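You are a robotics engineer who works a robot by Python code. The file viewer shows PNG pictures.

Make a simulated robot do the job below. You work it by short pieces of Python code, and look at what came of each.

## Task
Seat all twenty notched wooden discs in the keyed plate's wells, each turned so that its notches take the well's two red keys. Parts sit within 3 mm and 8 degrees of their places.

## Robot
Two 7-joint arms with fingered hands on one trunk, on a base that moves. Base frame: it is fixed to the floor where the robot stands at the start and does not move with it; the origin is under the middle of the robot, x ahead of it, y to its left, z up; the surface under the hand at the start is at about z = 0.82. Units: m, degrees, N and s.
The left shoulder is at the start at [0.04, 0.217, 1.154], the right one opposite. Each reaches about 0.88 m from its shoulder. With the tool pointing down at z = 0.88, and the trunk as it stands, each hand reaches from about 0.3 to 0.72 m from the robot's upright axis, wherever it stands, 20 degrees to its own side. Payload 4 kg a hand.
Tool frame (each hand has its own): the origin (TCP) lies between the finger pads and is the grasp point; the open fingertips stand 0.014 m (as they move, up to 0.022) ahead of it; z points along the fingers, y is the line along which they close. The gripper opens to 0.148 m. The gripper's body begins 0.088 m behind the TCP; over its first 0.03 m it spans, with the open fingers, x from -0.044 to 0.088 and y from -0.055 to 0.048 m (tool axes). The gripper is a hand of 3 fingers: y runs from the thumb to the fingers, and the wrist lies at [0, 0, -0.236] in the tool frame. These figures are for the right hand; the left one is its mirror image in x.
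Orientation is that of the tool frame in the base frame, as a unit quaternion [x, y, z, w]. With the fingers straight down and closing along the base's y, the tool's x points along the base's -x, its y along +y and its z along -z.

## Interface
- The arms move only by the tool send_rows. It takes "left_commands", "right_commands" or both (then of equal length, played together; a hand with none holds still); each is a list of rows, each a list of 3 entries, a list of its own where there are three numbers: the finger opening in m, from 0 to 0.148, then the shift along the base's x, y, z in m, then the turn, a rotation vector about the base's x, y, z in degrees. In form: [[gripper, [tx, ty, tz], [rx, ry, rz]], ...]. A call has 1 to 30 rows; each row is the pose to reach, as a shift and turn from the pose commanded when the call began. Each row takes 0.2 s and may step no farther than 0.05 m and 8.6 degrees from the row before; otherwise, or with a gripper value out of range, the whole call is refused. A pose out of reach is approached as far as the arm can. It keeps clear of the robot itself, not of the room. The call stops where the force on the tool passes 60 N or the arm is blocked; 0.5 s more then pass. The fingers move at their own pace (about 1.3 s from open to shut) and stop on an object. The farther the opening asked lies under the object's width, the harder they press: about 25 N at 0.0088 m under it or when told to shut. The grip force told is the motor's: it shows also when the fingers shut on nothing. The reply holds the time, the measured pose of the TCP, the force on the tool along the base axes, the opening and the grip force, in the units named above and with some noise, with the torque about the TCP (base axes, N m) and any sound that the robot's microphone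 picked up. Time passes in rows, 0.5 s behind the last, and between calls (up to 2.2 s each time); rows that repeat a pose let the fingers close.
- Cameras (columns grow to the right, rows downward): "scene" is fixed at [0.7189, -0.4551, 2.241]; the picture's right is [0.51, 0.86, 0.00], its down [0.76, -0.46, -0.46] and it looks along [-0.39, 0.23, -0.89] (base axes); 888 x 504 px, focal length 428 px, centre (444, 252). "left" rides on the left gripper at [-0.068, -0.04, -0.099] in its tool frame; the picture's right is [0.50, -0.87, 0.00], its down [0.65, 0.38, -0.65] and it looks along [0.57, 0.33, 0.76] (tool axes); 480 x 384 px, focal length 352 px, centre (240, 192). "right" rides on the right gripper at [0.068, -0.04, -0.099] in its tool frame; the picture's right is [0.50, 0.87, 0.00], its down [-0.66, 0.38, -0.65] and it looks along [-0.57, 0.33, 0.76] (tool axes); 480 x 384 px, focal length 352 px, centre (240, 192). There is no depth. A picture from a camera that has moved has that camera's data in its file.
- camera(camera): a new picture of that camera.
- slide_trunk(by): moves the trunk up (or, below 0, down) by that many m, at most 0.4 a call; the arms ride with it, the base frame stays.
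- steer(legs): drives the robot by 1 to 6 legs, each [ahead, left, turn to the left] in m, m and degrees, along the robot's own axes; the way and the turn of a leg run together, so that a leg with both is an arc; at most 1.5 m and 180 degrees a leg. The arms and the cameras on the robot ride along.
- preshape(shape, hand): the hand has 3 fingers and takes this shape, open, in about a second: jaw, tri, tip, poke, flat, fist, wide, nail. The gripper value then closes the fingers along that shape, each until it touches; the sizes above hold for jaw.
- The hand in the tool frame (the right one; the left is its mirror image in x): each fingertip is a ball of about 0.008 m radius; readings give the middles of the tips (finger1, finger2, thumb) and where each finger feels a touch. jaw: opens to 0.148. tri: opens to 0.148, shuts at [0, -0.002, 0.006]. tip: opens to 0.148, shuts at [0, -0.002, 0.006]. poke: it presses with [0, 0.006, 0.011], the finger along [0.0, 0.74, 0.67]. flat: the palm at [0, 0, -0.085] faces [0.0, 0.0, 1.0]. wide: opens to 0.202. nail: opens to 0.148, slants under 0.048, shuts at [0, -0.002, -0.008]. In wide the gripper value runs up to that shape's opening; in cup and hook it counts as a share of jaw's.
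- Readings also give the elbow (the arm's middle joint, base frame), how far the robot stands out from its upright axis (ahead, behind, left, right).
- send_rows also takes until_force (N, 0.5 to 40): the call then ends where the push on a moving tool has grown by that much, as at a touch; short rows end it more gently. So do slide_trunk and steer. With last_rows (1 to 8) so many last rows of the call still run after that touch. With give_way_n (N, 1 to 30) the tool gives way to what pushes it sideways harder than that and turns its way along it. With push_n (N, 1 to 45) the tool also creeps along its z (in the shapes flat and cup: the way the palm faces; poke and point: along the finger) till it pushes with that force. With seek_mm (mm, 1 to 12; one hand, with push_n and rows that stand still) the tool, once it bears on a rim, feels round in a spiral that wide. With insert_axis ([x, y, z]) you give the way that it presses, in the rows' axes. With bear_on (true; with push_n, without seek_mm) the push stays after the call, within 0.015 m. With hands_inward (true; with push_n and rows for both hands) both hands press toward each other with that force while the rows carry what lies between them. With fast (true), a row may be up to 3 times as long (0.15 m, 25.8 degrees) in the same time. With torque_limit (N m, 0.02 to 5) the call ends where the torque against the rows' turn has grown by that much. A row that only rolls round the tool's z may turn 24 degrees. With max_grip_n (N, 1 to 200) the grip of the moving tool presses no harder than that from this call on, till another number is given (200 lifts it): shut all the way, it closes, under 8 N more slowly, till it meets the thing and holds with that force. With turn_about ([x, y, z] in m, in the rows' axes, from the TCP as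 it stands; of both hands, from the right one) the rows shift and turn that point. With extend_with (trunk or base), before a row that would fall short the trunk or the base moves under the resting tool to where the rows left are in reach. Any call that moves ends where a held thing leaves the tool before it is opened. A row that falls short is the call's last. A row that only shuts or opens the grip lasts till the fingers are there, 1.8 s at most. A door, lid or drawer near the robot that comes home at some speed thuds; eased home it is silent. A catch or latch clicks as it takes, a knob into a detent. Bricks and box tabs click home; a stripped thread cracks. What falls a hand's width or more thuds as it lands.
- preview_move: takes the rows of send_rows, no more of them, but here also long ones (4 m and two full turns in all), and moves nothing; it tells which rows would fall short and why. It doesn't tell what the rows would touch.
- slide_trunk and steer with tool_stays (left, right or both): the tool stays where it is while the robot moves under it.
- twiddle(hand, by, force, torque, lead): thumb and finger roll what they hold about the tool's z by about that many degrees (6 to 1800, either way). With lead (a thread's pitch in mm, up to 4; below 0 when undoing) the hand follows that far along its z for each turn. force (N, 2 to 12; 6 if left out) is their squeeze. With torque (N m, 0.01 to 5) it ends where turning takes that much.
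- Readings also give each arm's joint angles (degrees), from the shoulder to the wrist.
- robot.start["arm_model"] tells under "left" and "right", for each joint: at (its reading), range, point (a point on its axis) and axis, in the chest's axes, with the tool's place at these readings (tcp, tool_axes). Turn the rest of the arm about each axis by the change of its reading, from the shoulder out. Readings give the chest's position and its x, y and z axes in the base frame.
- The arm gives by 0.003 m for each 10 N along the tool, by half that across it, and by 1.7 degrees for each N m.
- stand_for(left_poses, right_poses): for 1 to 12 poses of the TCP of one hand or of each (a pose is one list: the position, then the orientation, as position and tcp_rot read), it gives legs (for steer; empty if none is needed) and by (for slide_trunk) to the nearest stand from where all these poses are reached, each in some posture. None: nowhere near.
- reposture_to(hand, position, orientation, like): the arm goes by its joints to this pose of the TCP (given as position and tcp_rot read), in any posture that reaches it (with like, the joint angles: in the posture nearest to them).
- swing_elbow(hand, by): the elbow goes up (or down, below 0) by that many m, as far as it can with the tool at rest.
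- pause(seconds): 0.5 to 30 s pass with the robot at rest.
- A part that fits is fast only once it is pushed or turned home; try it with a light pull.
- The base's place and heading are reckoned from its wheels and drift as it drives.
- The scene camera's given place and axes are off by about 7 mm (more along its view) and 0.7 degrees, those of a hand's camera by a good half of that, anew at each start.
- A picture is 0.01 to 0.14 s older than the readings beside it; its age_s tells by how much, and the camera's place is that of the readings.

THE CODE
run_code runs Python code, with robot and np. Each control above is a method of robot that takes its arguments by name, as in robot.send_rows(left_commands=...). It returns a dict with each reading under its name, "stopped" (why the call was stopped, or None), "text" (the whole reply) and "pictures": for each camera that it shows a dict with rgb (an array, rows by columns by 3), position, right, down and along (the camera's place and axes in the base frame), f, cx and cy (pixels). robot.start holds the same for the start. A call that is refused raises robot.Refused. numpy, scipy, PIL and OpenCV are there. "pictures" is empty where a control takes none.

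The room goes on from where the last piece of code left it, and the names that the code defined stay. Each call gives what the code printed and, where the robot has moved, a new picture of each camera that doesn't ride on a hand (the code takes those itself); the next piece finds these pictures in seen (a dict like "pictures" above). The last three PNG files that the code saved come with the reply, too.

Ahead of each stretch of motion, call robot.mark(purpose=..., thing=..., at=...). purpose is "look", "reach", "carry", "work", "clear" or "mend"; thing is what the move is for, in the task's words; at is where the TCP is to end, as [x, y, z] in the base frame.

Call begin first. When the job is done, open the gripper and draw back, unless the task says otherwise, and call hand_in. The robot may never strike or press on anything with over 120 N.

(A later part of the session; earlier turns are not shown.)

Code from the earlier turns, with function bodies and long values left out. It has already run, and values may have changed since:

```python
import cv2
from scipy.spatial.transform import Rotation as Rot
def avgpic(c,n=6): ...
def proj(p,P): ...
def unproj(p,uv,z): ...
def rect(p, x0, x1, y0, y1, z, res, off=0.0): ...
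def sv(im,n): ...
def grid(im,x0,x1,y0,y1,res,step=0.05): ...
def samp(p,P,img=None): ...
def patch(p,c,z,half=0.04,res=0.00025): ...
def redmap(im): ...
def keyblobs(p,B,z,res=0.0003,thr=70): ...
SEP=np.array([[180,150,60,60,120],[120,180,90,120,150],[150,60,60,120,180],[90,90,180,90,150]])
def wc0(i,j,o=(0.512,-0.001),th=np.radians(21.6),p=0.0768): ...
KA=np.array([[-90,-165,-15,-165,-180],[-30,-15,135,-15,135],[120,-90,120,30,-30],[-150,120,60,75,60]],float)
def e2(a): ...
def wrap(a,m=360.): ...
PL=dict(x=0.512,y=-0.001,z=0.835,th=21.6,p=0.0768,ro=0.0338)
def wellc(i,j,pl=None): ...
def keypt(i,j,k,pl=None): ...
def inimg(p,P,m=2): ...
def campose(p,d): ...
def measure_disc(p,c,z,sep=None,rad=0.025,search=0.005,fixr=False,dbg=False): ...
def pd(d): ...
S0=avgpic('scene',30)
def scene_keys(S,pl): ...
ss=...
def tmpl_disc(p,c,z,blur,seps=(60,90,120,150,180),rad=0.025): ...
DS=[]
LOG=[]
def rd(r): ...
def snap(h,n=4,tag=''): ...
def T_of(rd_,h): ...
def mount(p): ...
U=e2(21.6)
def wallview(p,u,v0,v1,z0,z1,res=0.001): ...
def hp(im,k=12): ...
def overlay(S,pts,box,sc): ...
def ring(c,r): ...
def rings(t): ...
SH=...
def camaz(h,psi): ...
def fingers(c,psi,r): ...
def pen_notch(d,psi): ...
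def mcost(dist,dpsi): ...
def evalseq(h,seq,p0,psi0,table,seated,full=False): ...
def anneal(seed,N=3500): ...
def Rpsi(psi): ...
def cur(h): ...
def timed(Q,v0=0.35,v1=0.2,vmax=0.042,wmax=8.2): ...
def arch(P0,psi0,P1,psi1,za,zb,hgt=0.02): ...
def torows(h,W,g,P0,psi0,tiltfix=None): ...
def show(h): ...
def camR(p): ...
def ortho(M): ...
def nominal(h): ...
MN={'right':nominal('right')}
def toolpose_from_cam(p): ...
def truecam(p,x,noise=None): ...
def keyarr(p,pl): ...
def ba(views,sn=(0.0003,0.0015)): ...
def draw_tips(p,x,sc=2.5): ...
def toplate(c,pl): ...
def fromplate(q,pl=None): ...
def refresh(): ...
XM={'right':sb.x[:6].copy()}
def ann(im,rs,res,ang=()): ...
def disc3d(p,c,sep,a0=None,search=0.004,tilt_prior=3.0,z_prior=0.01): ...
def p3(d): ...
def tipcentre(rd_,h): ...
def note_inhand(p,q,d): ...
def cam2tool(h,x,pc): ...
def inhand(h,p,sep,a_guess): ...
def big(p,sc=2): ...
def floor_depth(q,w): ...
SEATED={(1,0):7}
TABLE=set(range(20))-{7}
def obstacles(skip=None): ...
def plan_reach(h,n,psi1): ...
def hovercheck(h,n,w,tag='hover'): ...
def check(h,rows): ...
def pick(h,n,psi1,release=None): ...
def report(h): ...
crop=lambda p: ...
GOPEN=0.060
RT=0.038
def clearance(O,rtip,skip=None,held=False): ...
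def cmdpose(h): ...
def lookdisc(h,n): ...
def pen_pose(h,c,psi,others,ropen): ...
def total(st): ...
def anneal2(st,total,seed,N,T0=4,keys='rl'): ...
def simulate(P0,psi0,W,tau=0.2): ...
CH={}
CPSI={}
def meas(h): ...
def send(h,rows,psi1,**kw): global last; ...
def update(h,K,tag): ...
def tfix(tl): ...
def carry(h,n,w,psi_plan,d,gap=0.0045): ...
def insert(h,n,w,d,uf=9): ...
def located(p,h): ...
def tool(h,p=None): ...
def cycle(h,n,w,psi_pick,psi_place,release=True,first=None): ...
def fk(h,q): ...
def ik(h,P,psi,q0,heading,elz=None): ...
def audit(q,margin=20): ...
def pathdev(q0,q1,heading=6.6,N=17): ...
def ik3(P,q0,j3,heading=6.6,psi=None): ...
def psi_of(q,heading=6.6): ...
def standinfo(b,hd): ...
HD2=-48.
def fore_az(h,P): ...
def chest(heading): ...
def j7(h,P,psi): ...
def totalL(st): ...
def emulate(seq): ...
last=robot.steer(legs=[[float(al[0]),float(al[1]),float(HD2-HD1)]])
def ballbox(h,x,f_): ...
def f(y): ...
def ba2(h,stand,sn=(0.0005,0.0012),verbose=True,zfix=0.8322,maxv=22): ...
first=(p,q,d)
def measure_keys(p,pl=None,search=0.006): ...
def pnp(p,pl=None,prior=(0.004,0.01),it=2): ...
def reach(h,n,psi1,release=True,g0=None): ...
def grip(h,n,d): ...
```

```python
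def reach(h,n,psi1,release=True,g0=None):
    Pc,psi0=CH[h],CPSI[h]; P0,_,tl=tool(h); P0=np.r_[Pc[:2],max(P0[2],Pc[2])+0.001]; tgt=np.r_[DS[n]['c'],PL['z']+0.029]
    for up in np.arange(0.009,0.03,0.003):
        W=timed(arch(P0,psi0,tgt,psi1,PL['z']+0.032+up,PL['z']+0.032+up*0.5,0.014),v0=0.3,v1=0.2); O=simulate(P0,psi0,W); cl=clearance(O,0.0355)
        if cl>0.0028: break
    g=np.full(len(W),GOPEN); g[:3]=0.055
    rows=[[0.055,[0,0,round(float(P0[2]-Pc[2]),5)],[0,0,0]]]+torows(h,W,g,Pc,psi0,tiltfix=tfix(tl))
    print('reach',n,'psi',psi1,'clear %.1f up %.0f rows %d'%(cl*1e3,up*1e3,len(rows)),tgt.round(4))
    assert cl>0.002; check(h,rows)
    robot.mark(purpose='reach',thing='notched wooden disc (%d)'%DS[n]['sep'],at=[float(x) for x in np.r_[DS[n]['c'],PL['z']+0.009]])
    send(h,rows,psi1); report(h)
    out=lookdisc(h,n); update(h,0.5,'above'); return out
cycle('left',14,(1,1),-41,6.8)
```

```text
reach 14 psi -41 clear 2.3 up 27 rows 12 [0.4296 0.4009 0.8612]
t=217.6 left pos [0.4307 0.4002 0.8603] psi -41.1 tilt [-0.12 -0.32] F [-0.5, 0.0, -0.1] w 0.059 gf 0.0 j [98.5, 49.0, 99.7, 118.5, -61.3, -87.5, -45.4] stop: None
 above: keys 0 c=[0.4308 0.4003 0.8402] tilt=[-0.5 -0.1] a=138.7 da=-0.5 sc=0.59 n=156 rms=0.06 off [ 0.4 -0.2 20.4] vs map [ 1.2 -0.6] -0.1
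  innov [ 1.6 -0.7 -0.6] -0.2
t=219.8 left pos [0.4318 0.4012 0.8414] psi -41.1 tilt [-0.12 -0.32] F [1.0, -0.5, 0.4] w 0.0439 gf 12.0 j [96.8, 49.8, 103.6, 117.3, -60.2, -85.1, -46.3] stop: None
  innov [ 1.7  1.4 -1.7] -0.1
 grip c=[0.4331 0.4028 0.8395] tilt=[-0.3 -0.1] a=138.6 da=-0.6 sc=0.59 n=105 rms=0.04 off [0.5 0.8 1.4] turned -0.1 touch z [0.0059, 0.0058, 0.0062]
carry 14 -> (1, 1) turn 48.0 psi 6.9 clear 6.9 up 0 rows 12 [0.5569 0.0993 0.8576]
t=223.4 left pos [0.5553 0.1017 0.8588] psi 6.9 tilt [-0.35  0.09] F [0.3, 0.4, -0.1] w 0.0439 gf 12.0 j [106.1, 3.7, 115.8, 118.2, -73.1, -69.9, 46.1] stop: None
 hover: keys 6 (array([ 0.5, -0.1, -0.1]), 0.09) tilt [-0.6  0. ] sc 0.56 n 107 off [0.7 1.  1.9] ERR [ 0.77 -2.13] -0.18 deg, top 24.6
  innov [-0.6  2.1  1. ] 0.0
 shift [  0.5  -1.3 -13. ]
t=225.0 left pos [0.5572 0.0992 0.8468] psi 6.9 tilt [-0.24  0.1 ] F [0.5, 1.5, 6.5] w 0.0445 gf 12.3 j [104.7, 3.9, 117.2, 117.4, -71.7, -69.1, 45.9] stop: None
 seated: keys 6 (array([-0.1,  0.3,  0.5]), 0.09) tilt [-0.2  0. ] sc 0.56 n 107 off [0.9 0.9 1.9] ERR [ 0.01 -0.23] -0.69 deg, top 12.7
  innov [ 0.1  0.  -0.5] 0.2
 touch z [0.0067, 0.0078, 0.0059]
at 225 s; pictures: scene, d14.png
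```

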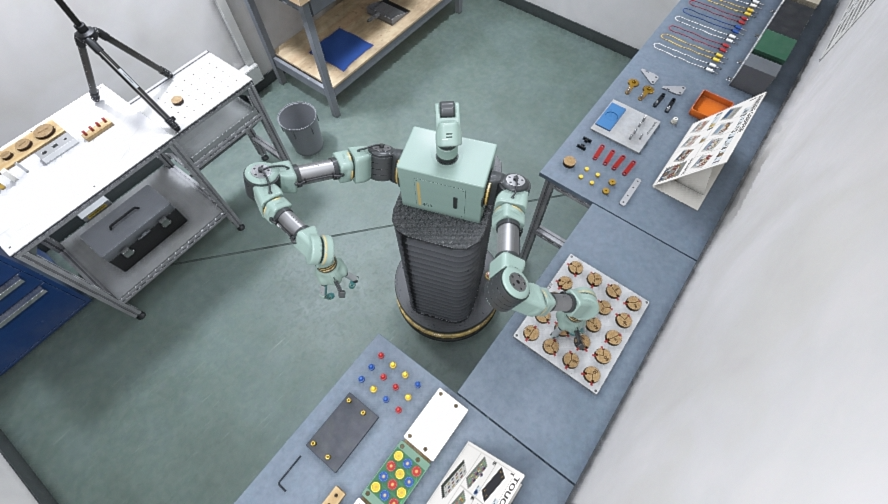

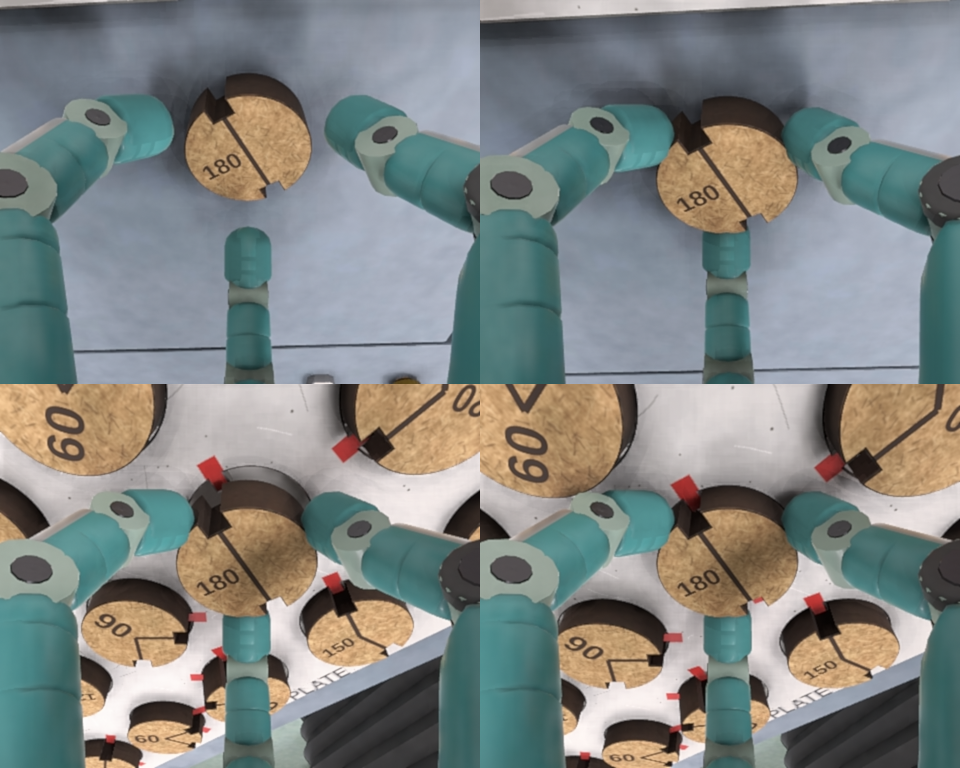

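```python
order=[(1,0),(2,0),(0,4),(0,1),(1,3),(2,2),(0,0),(3,0),(2,3),(3,3),(0,3),(3,2),(2,4),(3,1),(3,4),(1,4),(2,1),(1,2),(0,2),(1,1)]
def audit2(q,ws,margin=15):
    out={}
    for w in ws:
        c=np.r_[wellc(*w),PL['z']+0.0122]
        if not inimg(q,c,margin): continue
        dd=disc3d(q,c,DS[SEATED[w]]['sep'],PL['th']+KA[w],search=0.003,z_prior=0.003)
        if not dd or dd['n']<70 or dd['score']<0.25: continue
        r=dd['c']-q['position']; t=((c[:2]-q['position'][:2])@r[:2])/(r[:2]@r[:2]); P=q['position']+t*r
        out[w]=dict(z=(dd['c'][2]-PL['z'])*1e3,zray=(P[2]-PL['z'])*1e3,obl=np.hypot(*r[:2])/-r[2],side=np.hypot(*(P[:2]-c[:2]))*1e3,tilt=np.hypot(*dd['tilt']),a=dd['a']-PL['th']-KA[w],n=dd['n'])
    return out
AU={w:[] for w in order}; k=9
for p in LOG:
    if p['hand']!='left' or p['stand']!=2: continue
    if p['tag']=='above' and p is not first[0]: k+=1
    if p['tag'] not in('hover','seated','stand2'): continue
    q,mk,s=located(dict(p),'left')
    for w,r in audit2(q,order[:k]).items(): AU[w].append(r)
for w in sorted(AU):
    r=[x for x in AU[w] if x['obl']>0.6]
    print(w,len(r),'' if not r else 'top %.1f (by size %.1f) side %.1f tilt %.1f ang %.1f'%tuple(np.median([[x[k_] for k_ in('zray','z','side','tilt','a')] for x in r],0)))
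```

```text
(0, 0) 0 
(0, 1) 2 top 12.9 (by size 11.8) side 0.5 tilt 0.2 ang -0.7
(0, 2) 0 
(0, 3) 3 top 12.9 (by size 11.9) side 0.4 tilt 0.3 ang -1.4
(0, 4) 5 top 12.8 (by size 11.2) side 0.3 tilt 0.4 ang -0.1
(1, 0) 0 
(1, 1) 0 
(1, 2) 2 top 12.9 (by size 12.0) side 0.1 tilt 0.3 ang -1.8
(1, 3) 6 top 12.7 (by size 11.9) side 0.2 tilt 0.1 ang 1.2
(1, 4) 3 top 12.8 (by size 11.7) side 0.1 tilt 0.6 ang -0.3
(2, 0) 0 
(2, 1) 0 
(2, 2) 4 top 13.2 (by size 11.8) side 0.2 tilt 0.3 ang -1.4
(2, 3) 4 top 12.8 (by size 11.8) side 0.3 tilt 0.4 ang -0.8
(2, 4) 3 top 12.9 (by size 11.8) side 0.5 tilt 0.3 ang 0.5
(3, 0) 0 
(3, 1) 2 top 12.8 (by size 11.8) side 0.5 tilt 0.3 ang -0.7
(3, 2) 4 top 12.9 (by size 11.7) side 0.2 tilt 0.2 ang -0.7
(3, 3) 6 top 13.1 (by size 12.2) side 0.4 tilt 0.4 ang 1.1
(3, 4) 0
at 225 s; pictures: none, as the robot has not moved
```

```python
h='left'; need=[(0,2),(1,1),(2,1),(3,0),(3,4)]
def camat(t,psi):
    mp,mR=MN[h]; Rt=Rpsi(psi).as_matrix(); Rc=Rt@Rot.from_rotvec(XM[h][3:]).as_matrix()@mR
    return dict(position=t+Rt@(mp+XM[h][:3]),right=Rc[:,0],down=Rc[:,1],along=Rc[:,2],f=351.8,cx=240,cy=192)
RG={w:np.c_[wellc(*w)+0.027*e2(np.arange(0,360,45)),np.full(8,PL['z']+0.012)] for w in order}
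def vis(c,w):
    u,v=proj(c,RG[w]).T
    return bool(((u>38+np.clip(v-230,0,None)*0.2)&(u<460)&(v>4)&(v<378)&~((u>220)&(u<275)&(v>280))).all())
Pc,psi0=CH[h].copy(),CPSI[h]; cand=[]
for z in (1.05,1.09):
  for x in np.arange(0.36,0.70,0.02):
    for y in np.arange(-0.04,0.36,0.02):
        P=np.array([x,y]); D=np.hypot(*(P-SH[h])); 
        if D<0.28 or D>0.55 or P@U>0.62: continue
        az=np.degrees(np.arctan2(*(P-SH[h])[::-1]))-np.degrees(np.arccos((0.364**2+D**2-0.275**2)/(2*0.364*D)))-HD2-5.5
        if az<-6: continue
        for ps in np.arange(-130,20,10.):
            c=camat(np.r_[P,z],ps)
            if all(vis(c,w) for w in need): cand.append((abs(ps-psi0)/8+np.linalg.norm(np.r_[P,z]-Pc)/0.04+(P@U)*10,x,y,z,ps,sum(vis(c,w) for w in order)))
cand.sort(); print(np.round(cand[:6],2))
```

```text
[[ 15.73   0.66   0.     1.05 -20.    19.  ]
 [ 15.87   0.66  -0.02   1.05 -20.    18.  ]
 [ 16.43   0.68  -0.04   1.05 -20.    18.  ]
 [ 16.6    0.64   0.     1.05 -30.    18.  ]
 [ 16.69   0.66  -0.02   1.09 -20.    19.  ]
 [ 16.98   0.66   0.     1.05 -30.    19.  ]]
at 225 s; pictures: none, as the robot has not moved
```

```python
P0=np.r_[Pc[:2],max(tool(h)[0][2],Pc[2])+0.001]; tgt=np.array([0.65,0.0,1.06]); ps1=-25.
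t=np.linspace(0,1,200)[:,None]; c0=np.r_[P0[:2],P0[2]+0.03,psi0]; c1=np.r_[P0[:2],0.98,psi0]; c2=np.r_[tgt,ps1]
Q=np.vstack([np.linspace(np.r_[P0,psi0],c0,10),(1-t)**2*c0+2*t*(1-t)*c1+t*t*c2]); W=timed(Q,v0=0.3,v1=0.3)
g=np.r_[[0.055]*3,np.linspace(0.055,0.148,len(W)-2)[1:]]; print(clearance(simulate(P0,psi0,W),0.0355),W[:4,2],g.round(3))
rows=[[0.055,[0,0,round(float(P0[2]-Pc[2]),5)],[0,0,0]]]+torows(h,W,g,Pc,psi0); check(h,rows)
robot.mark(purpose='clear',thing='notched wooden disc (180)',at=[float(x) for x in tgt])
send(h,rows,ps1); report(h)
p=snap(h,12,'final'); q,mk,s=located(p,h); print(len(mk),(s.x[:3]*1e3).round(1))
for w,r in sorted(audit2(q,order).items()): print(w,SEP[w],{k_:round(float(v),1) for k_,v in r.items()})
sv(big(p,3),'a.png')
SF=campose(avgpic('scene',25),ss.x); Bx=(0.33,0.8,-0.08,0.45); sv(rect(SF,*Bx,0.846,0.0005,-0.5),'b.png')
sv(np.clip(np.abs(SF['rgb']-S0['rgb'])*2.5,0,255),'c.png')
```

```text
0.0013584012820290082 [0.86025223 0.88524597 0.92206857 0.95982563] [0.055 0.055 0.055 0.07  0.086 0.102 0.117 0.132 0.148]
t=227.5 left pos [ 0.6503 -0.0005  1.0612] psi -25.2 tilt [-0.14 -0.09] F [0.7, 0.1, -0.3] w 0.1472 gf 0.1 j [122.2, -1.9, 107.3, 86.2, -95.4, -93.7, 64.8] stop: None
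25 [ 0.4  0.6 -0.3]
(0, 0) 180 {'z': 11.4, 'zray': 11.6, 'obl': 0.6, 'side': 0.3, 'tilt': 0.5, 'a': -0.0, 'n': 146.0}
(0, 1) 150 {'z': 11.7, 'zray': 12.2, 'obl': 0.8, 'side': 0.7, 'tilt': 0.6, 'a': -0.9, 'n': 120.0}
(0, 2) 60 {'z': 12.0, 'zray': 15.4, 'obl': 1.0, 'side': 1.6, 'tilt': 7.9, 'a': -2.1, 'n': 91.0}
(1, 0) 120 {'z': 11.5, 'zray': 11.3, 'obl': 0.5, 'side': 0.4, 'tilt': 0.1, 'a': 1.4, 'n': 151.0}
(1, 1) 180 {'z': 11.4, 'zray': 13.2, 'obl': 0.7, 'side': 0.5, 'tilt': 0.1, 'a': 1.0, 'n': 134.0}
(1, 2) 90 {'z': 10.7, 'zray': 12.3, 'obl': 0.9, 'side': 0.0, 'tilt': 0.1, 'a': -3.4, 'n': 111.0}
(2, 0) 150 {'z': 11.6, 'zray': 11.9, 'obl': 0.4, 'side': 0.2, 'tilt': 0.3, 'a': -1.3, 'n': 155.0}
(2, 1) 60 {'z': 9.6, 'zray': 12.5, 'obl': 0.7, 'side': 0.0, 'tilt': 0.8, 'a': 0.4, 'n': 150.0}
(2, 2) 60 {'z': 10.9, 'zray': 12.8, 'obl': 0.9, 'side': 0.3, 'tilt': 0.4, 'a': -2.8, 'n': 107.0}
(3, 0) 90 {'z': 11.5, 'zray': 13.6, 'obl': 0.5, 'side': 0.2, 'tilt': 0.2, 'a': 0.0, 'n': 153.0}
(3, 1) 90 {'z': 11.6, 'zray': 11.9, 'obl': 0.7, 'side': 0.4, 'tilt': 0.5, 'a': -1.4, 'n': 138.0}
(3, 2) 180 {'z': 9.5, 'zray': 12.5, 'obl': 0.9, 'side': 0.1, 'tilt': 0.7, 'a': -0.8, 'n': 131.0}
at 228 s; pictures: scene, a.png, b.png, c.png
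```

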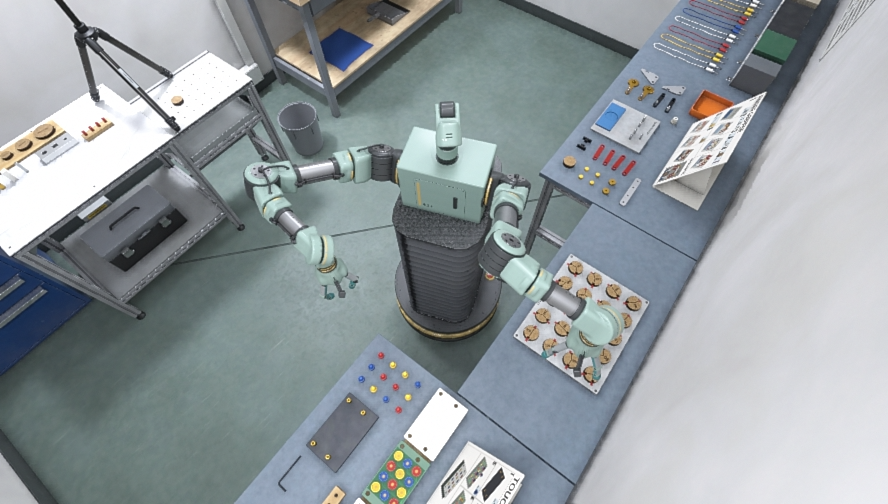

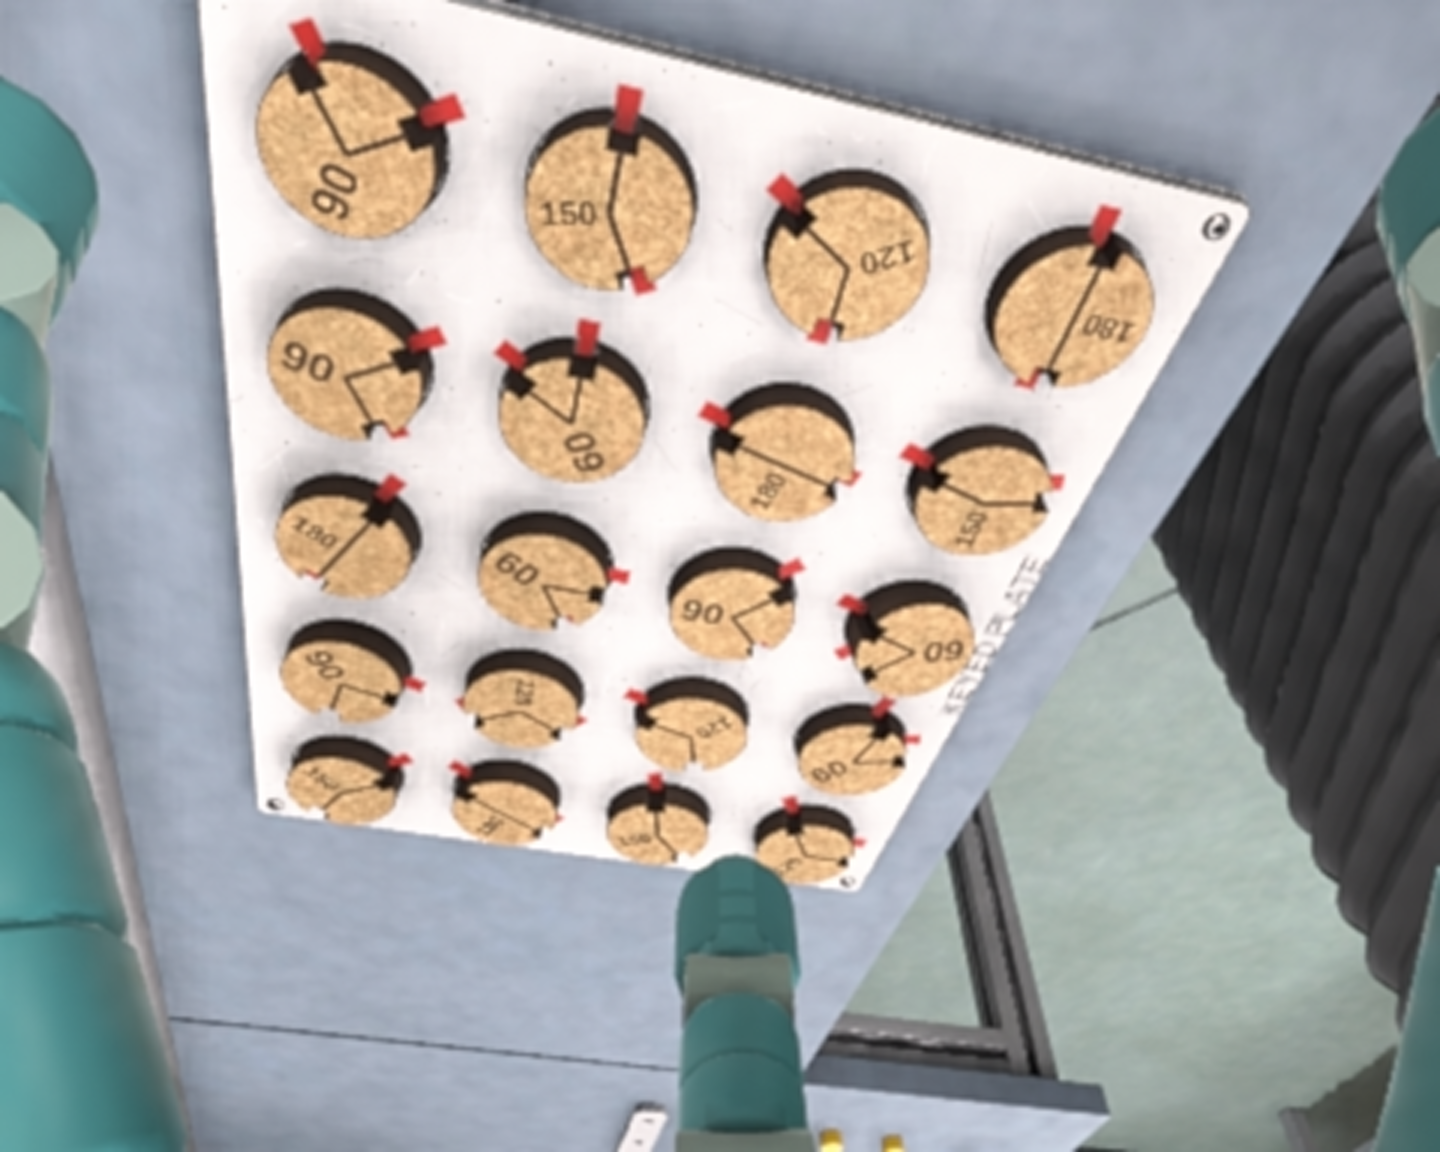

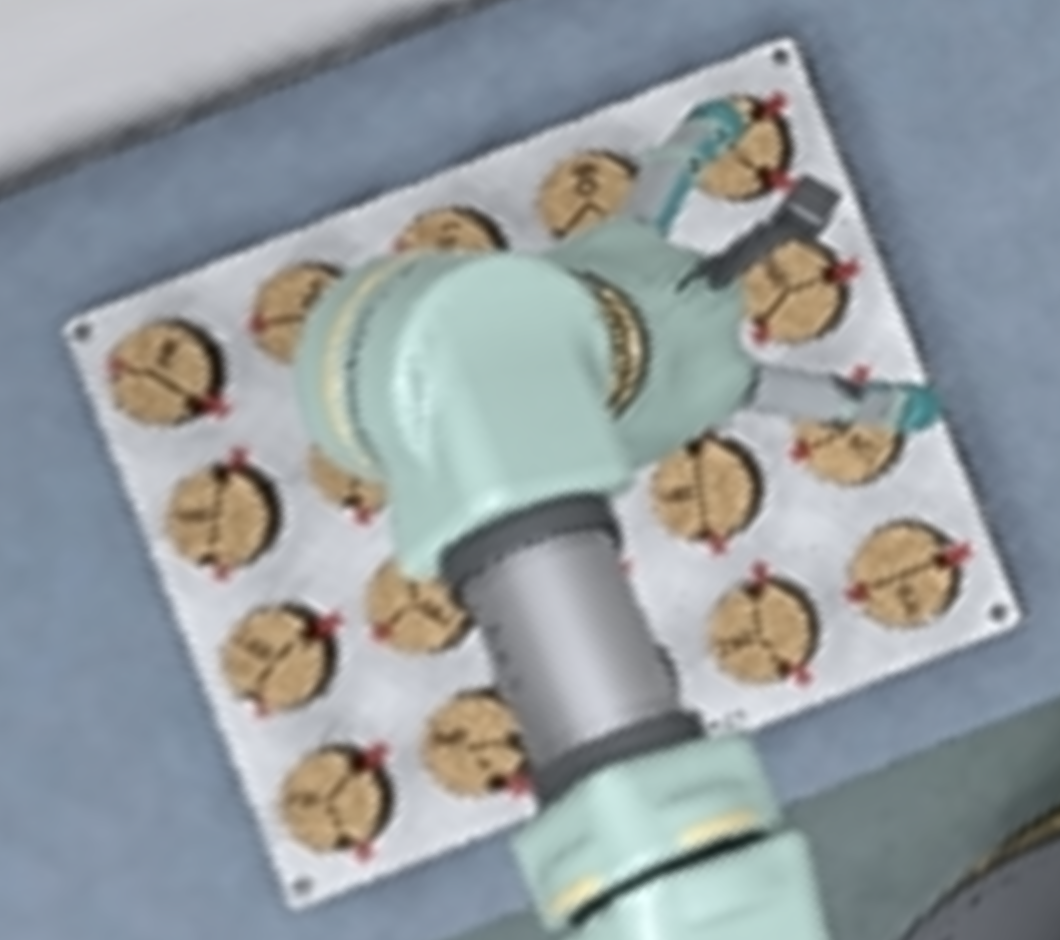

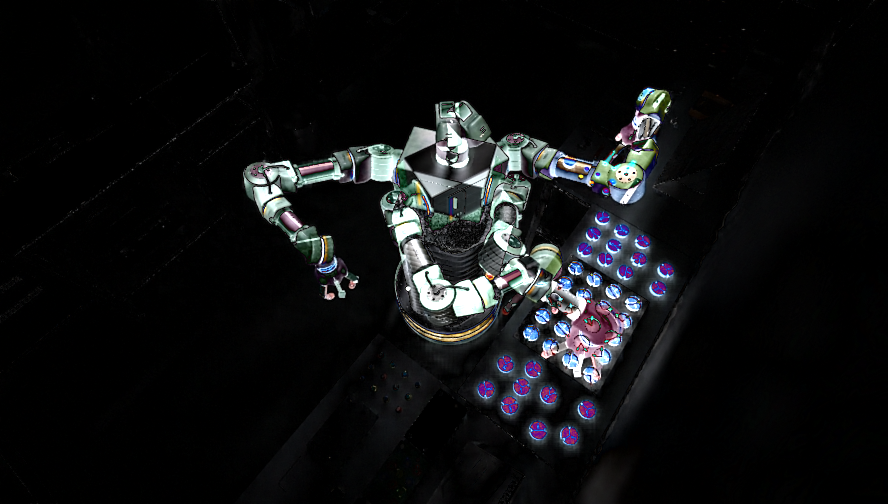

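```python
pF=snap(h,30,'final'); qF,mk,s=located(pF,h)
for w in order:
    dd=disc3d(qF,np.r_[wellc(*w),PL['z']+0.0122],DS[SEATED[w]]['sep'],PL['th']+KA[w],search=0.004,z_prior=0.003,tilt_prior=10)
    if dd:
        r=dd['c']-qF['position']; c=wellc(*w); t=((c-qF['position'][:2])@r[:2])/(r[:2]@r[:2]); P=qF['position']+t*r
        print(w,'zray %.1f'%((P[2]-PL['z'])*1e3),'tilt',dd['tilt'].round(1),'n',dd['n'],'ang %.1f'%(dd['a']-PL['th']-KA[w]), 'normal',dd['n_'].round(3) if w==(0,2) else '')
for p in LOG[-6:]:
    if p['tag'] in('hover','seated'):
        q,_,_=located(dict(p),h); dd=disc3d(q,np.r_[wellc(0,2),PL['z']+0.015],60,PL['th']+KA[0,2],search=0.005,z_prior=0.003,tilt_prior=10); print(p['tag'],p3(dd))
ims=[ann(patch(qF,wellc(*w),PL['z']+0.0125,0.04,0.0002),[0.025],0.0002) for w in [(0,2),(0,3),(1,2),(3,4),(2,4),(1,1)]]
sv(np.vstack([np.hstack(ims[:3]),np.hstack(ims[3:])]),'a.png')
sv(big([p for p in LOG if p['tag']=='hover'][-1],2.5),'b.png')
```

```text
(1, 0) zray 11.3 tilt [ 0.2 -0.1] n 150 ang 1.4 normal 
(2, 0) zray 11.9 tilt [-0.3  0.1] n 155 ang -1.3 normal 
(0, 1) zray 12.2 tilt [-0.7  0.2] n 119 ang -0.9 normal 
(1, 3) zray 12.3 tilt [1.4 0.3] n 69 ang 2.5 normal 
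(2, 2) zray 12.8 tilt [0.1 0.4] n 107 ang -2.8 normal 
(0, 0) zray 11.5 tilt [-0.5 -0.1] n 146 ang 0.0 normal 
(3, 0) zray 13.6 tilt [-0.2  0.2] n 153 ang 0.0 normal 
(2, 3) zray 12.4 tilt [-0.2  0.2] n 52 ang 0.0 normal 
(3, 3) zray 12.6 tilt [ 1. -0.] n 84 ang 0.4 normal 
(0, 3) zray 12.2 tilt [0.9 1.1] n 55 ang -3.3 normal 
(3, 2) zray 12.5 tilt [0.8 0.3] n 129 ang -0.9 normal 
(2, 4) zray 13.1 tilt [-0.7 -1.6] n 55 ang -1.7 normal 
(3, 1) zray 11.9 tilt [-0.1  0.4] n 141 ang -1.4 normal 
(3, 4) zray 12.7 tilt [1.  0.1] n 73 ang -1.5 normal 
(1, 4) zray 12.3 tilt [1.2 0.9] n 60 ang -2.4 normal 
(2, 1) zray 12.5 tilt [0.7 0.2] n 148 ang 0.4 normal 
(1, 2) zray 12.3 tilt [-0.1 -0.1] n 119 ang -3.3 normal 
(0, 2) zray 15.5 tilt [ 7.5 -3.4] n 91 ang -2.4 normal [-0.06 -0.13  0.99]
(1, 1) zray 13.2 tilt [-0.1  0. ] n 135 ang 1.0 normal 
hover None
seated None
at 228 s; pictures: a.png, b.png
```

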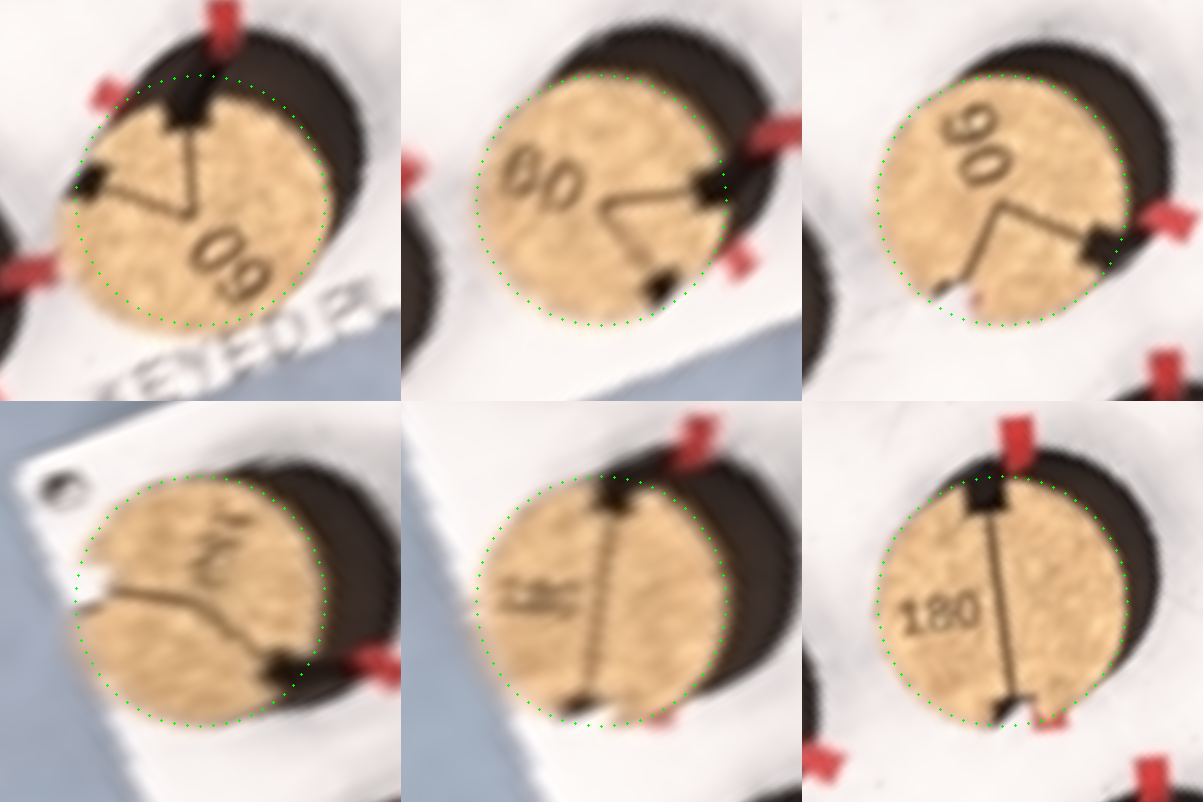

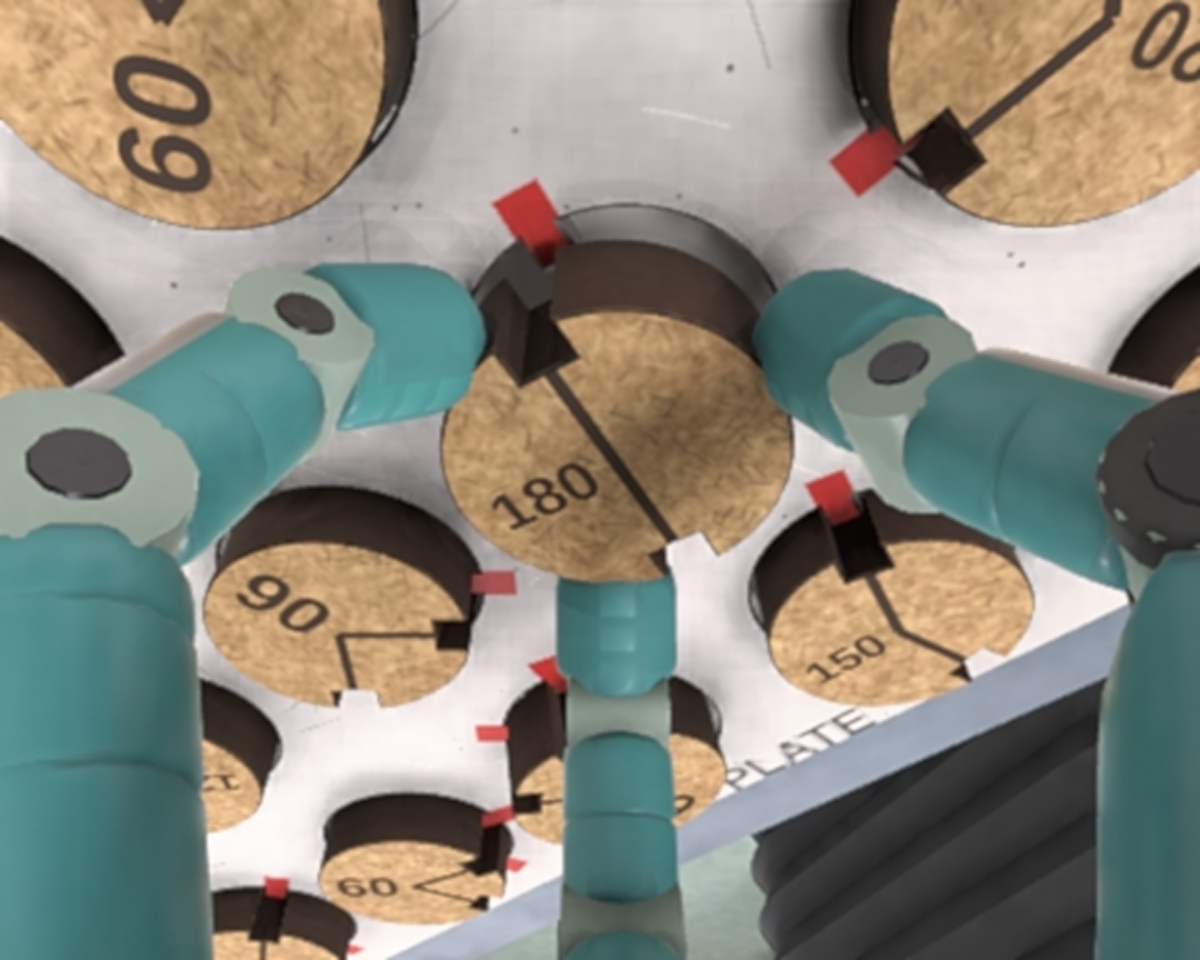

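```python
update(h,0.5,'final')
Pc,psi0=CH[h].copy(),CPSI[h]; tgt=np.r_[wellc(0,2)+0.0085*e2(65),0.873]
W=timed(arch(Pc,psi0,tgt,-25,Pc[2],0.885,0.012),v0=0.3,v1=0.2); print(W.round(3))
g=np.clip(np.linspace(0.148,-0.03,len(W)+1)[1:],0.004,None)
rows=torows(h,W,g,Pc,psi0); check(h,rows)
robot.mark(purpose='mend',thing='notched wooden disc (60), cocked in its well',at=[float(x) for x in np.r_[tgt[:2],0.8585]])
send(h,rows,-25.); report(h); print(last['left_fingertips'])
p=snap(h,6,'mend'); q,mk,s=located(p,h); update(h,0.6,'mend')
dd=disc3d(q,np.r_[wellc(0,2),PL['z']+0.015],60,PL['th']+KA[0,2],search=0.004,z_prior=0.003,tilt_prior=10); print(len(mk),p3(dd),wellc(0,2),tool(h)[0])
sv(big(p,2.5),'a.png')
```

```text
innov [1.7 0.5 0.1] -0.1
[[  0.645   0.005   1.051 -25.066]
 [  0.63    0.017   1.038 -25.06 ]
 [  0.607   0.035   1.02  -25.052]
 [  0.58    0.056   1.    -25.042]
 [  0.554   0.077   0.981 -25.033]
 [  0.528   0.098   0.961 -25.024]
 [  0.502   0.118   0.939 -25.015]
 [  0.479   0.136   0.917 -25.006]
 [  0.465   0.148   0.897 -25.001]
 [  0.461   0.15    0.881 -25.   ]
 [  0.461   0.15    0.873 -25.   ]]
t=231.3 left pos [0.4633 0.1481 0.8741] psi -25.1 tilt [-0.02 -0.11] F [-0.9, -0.8, 0.2] w 0.0072 gf 0.1 j [107.8, 6.7, 112.6, 138.6, -63.3, -71.6, -11.3] stop: None
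[[-0.009, 0.0051, 0.0066], [0.0078, 0.0046, 0.0063], [0.0005, -0.0132, 0.0059]]
  innov [ 1.4 -1.7  0.9] -0.1
5 None [0.4575855  0.14271262] [0.46255437 0.14874494 0.87389172]
at 231 s; pictures: scene, a.png
```

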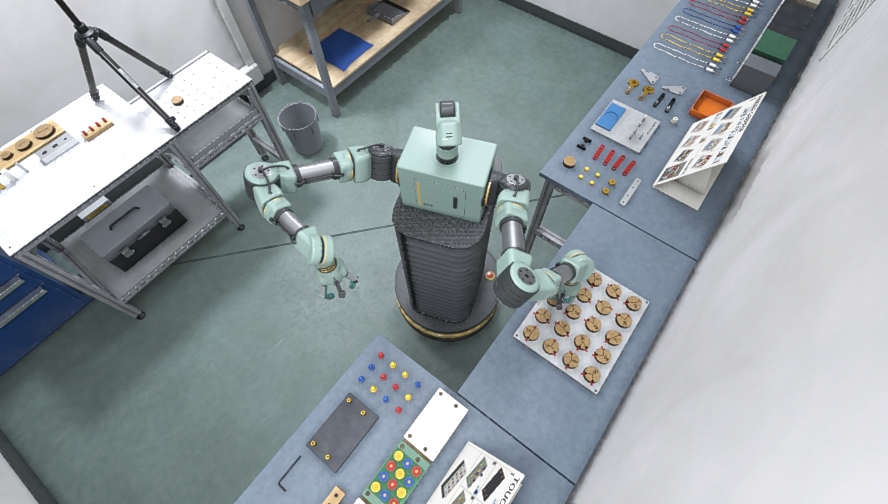

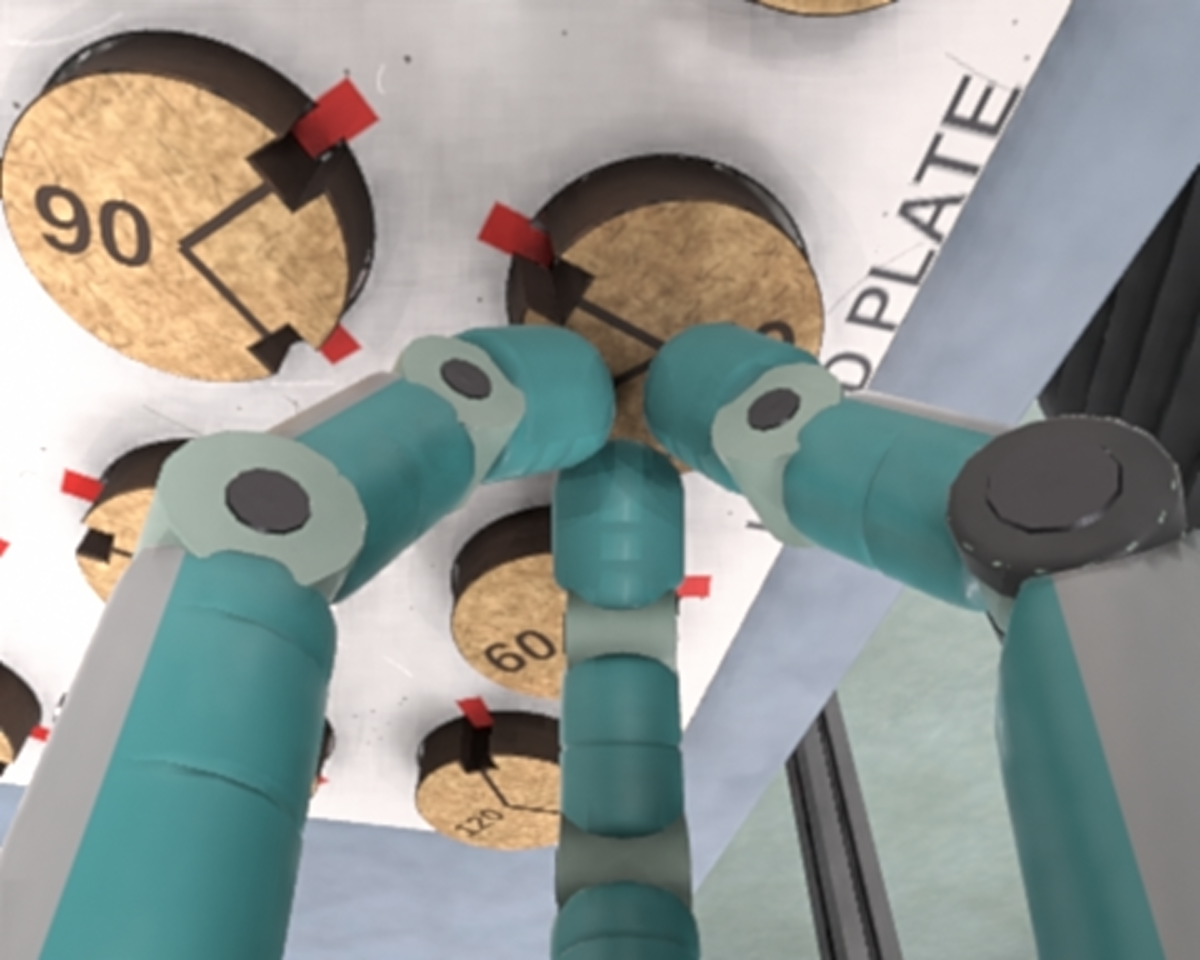

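```python
Pc,psi0=CH[h].copy(),CPSI[h]; xy0=wellc(0,2)+0.009*e2(65)
zs=np.array([0.869,0.865,0.8628,0.8608,0.859,0.8575,0.8562]); dr=np.clip((0.8636-zs)/0.005,0,1)*0.0012
W=np.c_[xy0+dr[:,None]*e2(65),zs,np.full(len(zs),psi0)]
robot.mark(purpose='mend',thing='notched wooden disc (60), cocked in its well',at=[float(x) for x in W[-1,:3]])
send(h,torows(h,W,0.004,Pc,psi0),psi0,until_force=12); report(h); print(last['left_fingertips'],last.get('left_touch'),last['left_wrist_torque'])
p=snap(h,6,'mend'); q,mk,s=located(p,h); update(h,0.4,'mend'); print(len(mk),tool(h)[0],'tips over plate %.1f'%((tool(h)[0][2]-0.0142-PL['z'])*1e3))
im=big(p,2.5)
cv2.polylines(im,[(proj(q,ring(np.r_[wellc(0,2),PL['z']+0.0123],0.025))*2.5).astype(np.int32)],False,(0,255,0),1)
sv(im,'a.png')
```

```text
t=233.1 left pos [0.4609 0.1507 0.8604] psi -25.1 tilt [ 0.06 -0.25] F [-0.4, -0.9, 10.3] w 0.0038 gf 0.1 j [105.9, 8.0, 114.7, 138.2, -60.2, -71.4, -13.1] stop: None
[[-0.009, 0.0051, 0.0066], [0.0085, 0.0048, 0.0062], [0.0004, -0.0095, 0.0064]] [[-0.0069, 0.005, 0.0145], [0.008, 0.0044, 0.0148], [0.0021, -0.0098, 0.0149]] [0.02, -0.02, -0.01]
  innov [-0.6 -1.1  0.7] 0.1
4 [0.46125977 0.15072119 0.86001918] tips over plate 13.6
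at 233 s; pictures: scene, a.png
```

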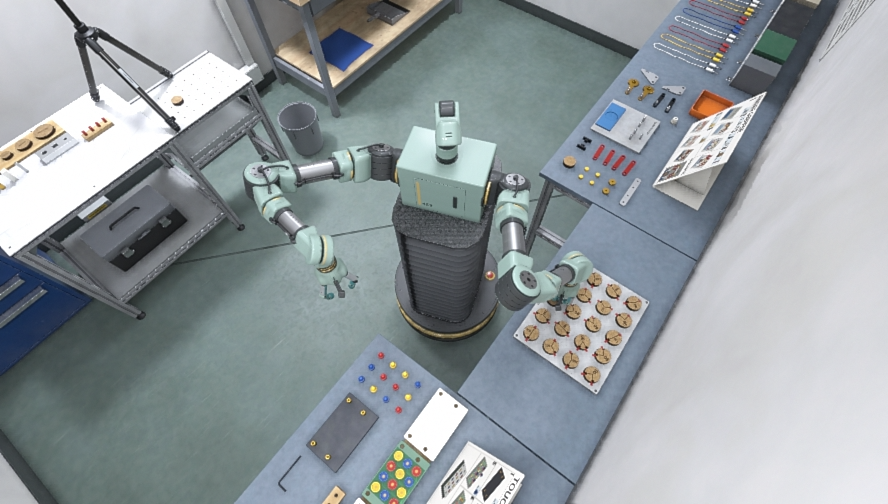

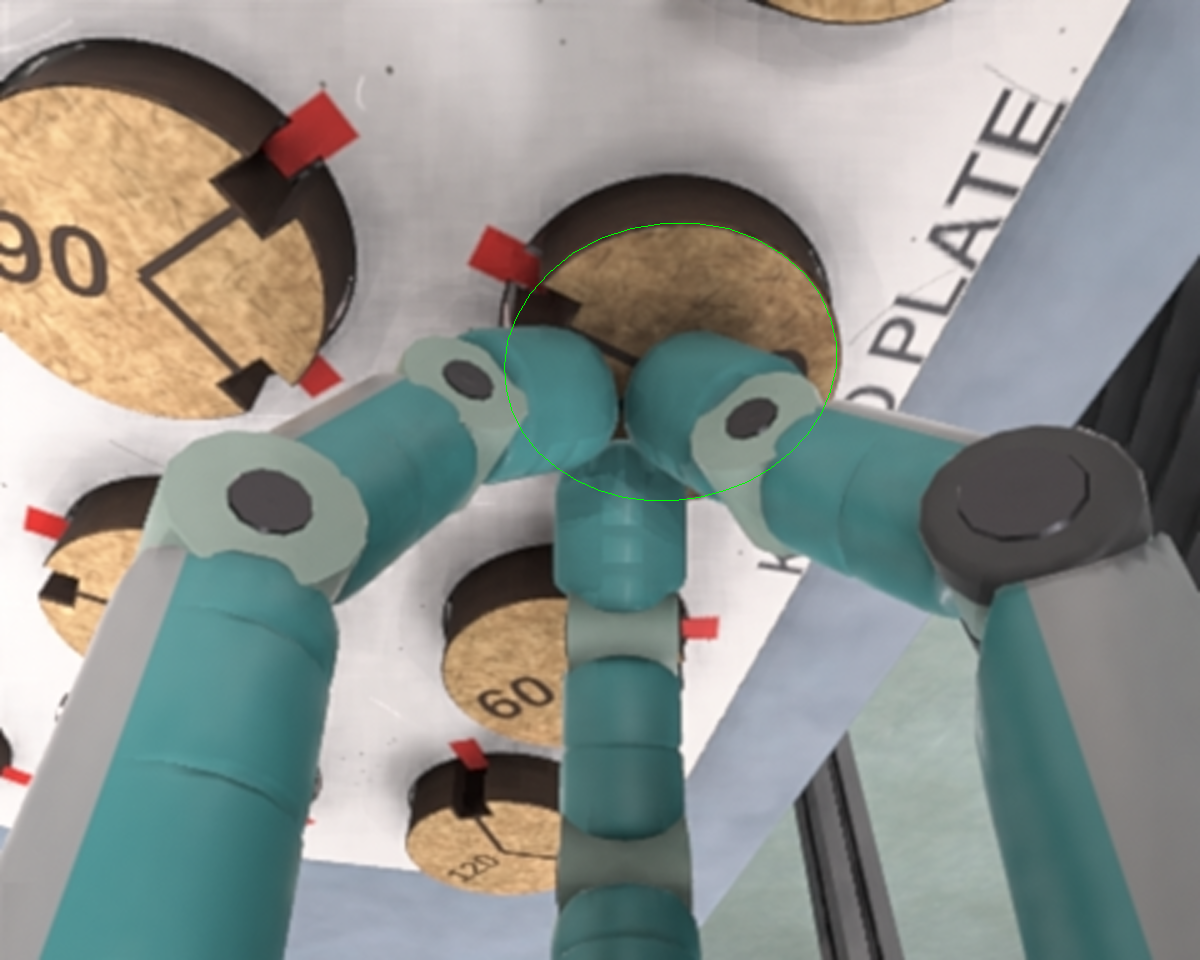

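```python
Pc,psi0=CH[h].copy(),CPSI[h]; P0=Pc.copy(); tgt=np.array([0.51,0.09,1.05]); print(vis(camat(tgt,psi0),(0,2)))
t=np.linspace(0,1,200)[:,None]; c0=np.r_[P0[:2],P0[2]+0.025,psi0]; c1=np.r_[P0[:2],0.98,psi0]; c2=np.r_[tgt,psi0]
Q=np.vstack([np.linspace(np.r_[P0,psi0],c0,10),(1-t)**2*c0+2*t*(1-t)*c1+t*t*c2]); W=timed(Q,v0=0.3,v1=0.25,vmax=0.036)
g=np.r_[0.004,np.linspace(0.004,0.148,len(W))[1:]]
rows=torows(h,W,g,Pc,psi0); check(h,rows)
robot.mark(purpose='clear',thing='notched wooden disc (60)',at=[float(x) for x in tgt])
send(h,rows,psi0); report(h)
pF=snap(h,20,'final'); qF,mk,s=located(pF,h); print(len(mk))
for w,r in sorted(audit2(qF,order).items()): print(w,SEP[w],{k_:round(float(v),1) for k_,v in r.items()})
sv(big(pF,2.5),'a.png')
```

```text
True
t=235.7 left pos [0.5096 0.0869 1.0472] psi -25.1 tilt [-0.02 -0.11] F [0.5, 0.0, -0.3] w 0.1414 gf 0.1 j [125.2, -9.5, 97.0, 123.8, -94.8, -84.7, 29.9] stop: None
19
(0, 1) 150 {'z': 11.7, 'zray': 11.2, 'obl': 0.3, 'side': 0.5, 'tilt': 0.4, 'a': -0.6, 'n': 101.0}
(0, 2) 60 {'z': 11.1, 'zray': 12.0, 'obl': 0.5, 'side': 0.4, 'tilt': 0.6, 'a': 0.1, 'n': 149.0}
(0, 3) 60 {'z': 10.2, 'zray': 12.2, 'obl': 0.8, 'side': 0.0, 'tilt': 0.5, 'a': -2.0, 'n': 136.0}
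(0, 4) 120 {'z': 11.1, 'zray': 12.2, 'obl': 1.0, 'side': 0.1, 'tilt': 0.9, 'a': -0.2, 'n': 103.0}
(1, 2) 90 {'z': 11.7, 'zray': 12.6, 'obl': 0.5, 'side': 0.1, 'tilt': 0.3, 'a': -1.8, 'n': 148.0}
(1, 3) 120 {'z': 10.1, 'zray': 12.0, 'obl': 0.8, 'side': 0.0, 'tilt': 0.3, 'a': 1.7, 'n': 136.0}
(1, 4) 150 {'z': 10.9, 'zray': 12.3, 'obl': 1.0, 'side': 0.1, 'tilt': 0.5, 'a': -1.4, 'n': 122.0}
(2, 2) 60 {'z': 11.7, 'zray': 13.4, 'obl': 0.6, 'side': 0.1, 'tilt': 0.3, 'a': -1.8, 'n': 147.0}
(2, 3) 120 {'z': 11.1, 'zray': 12.4, 'obl': 0.8, 'side': 0.3, 'tilt': 0.1, 'a': -0.7, 'n': 141.0}
(2, 4) 180 {'z': 10.6, 'zray': 12.4, 'obl': 1.1, 'side': 0.6, 'tilt': 0.4, 'a': 0.5, 'n': 115.0}
(3, 4) 150 {'z': 12.4, 'zray': 13.2, 'obl': 1.2, 'side': 0.0, 'tilt': 1.0, 'a': -0.5, 'n': 74.0}
at 236 s; pictures: scene, a.png
```

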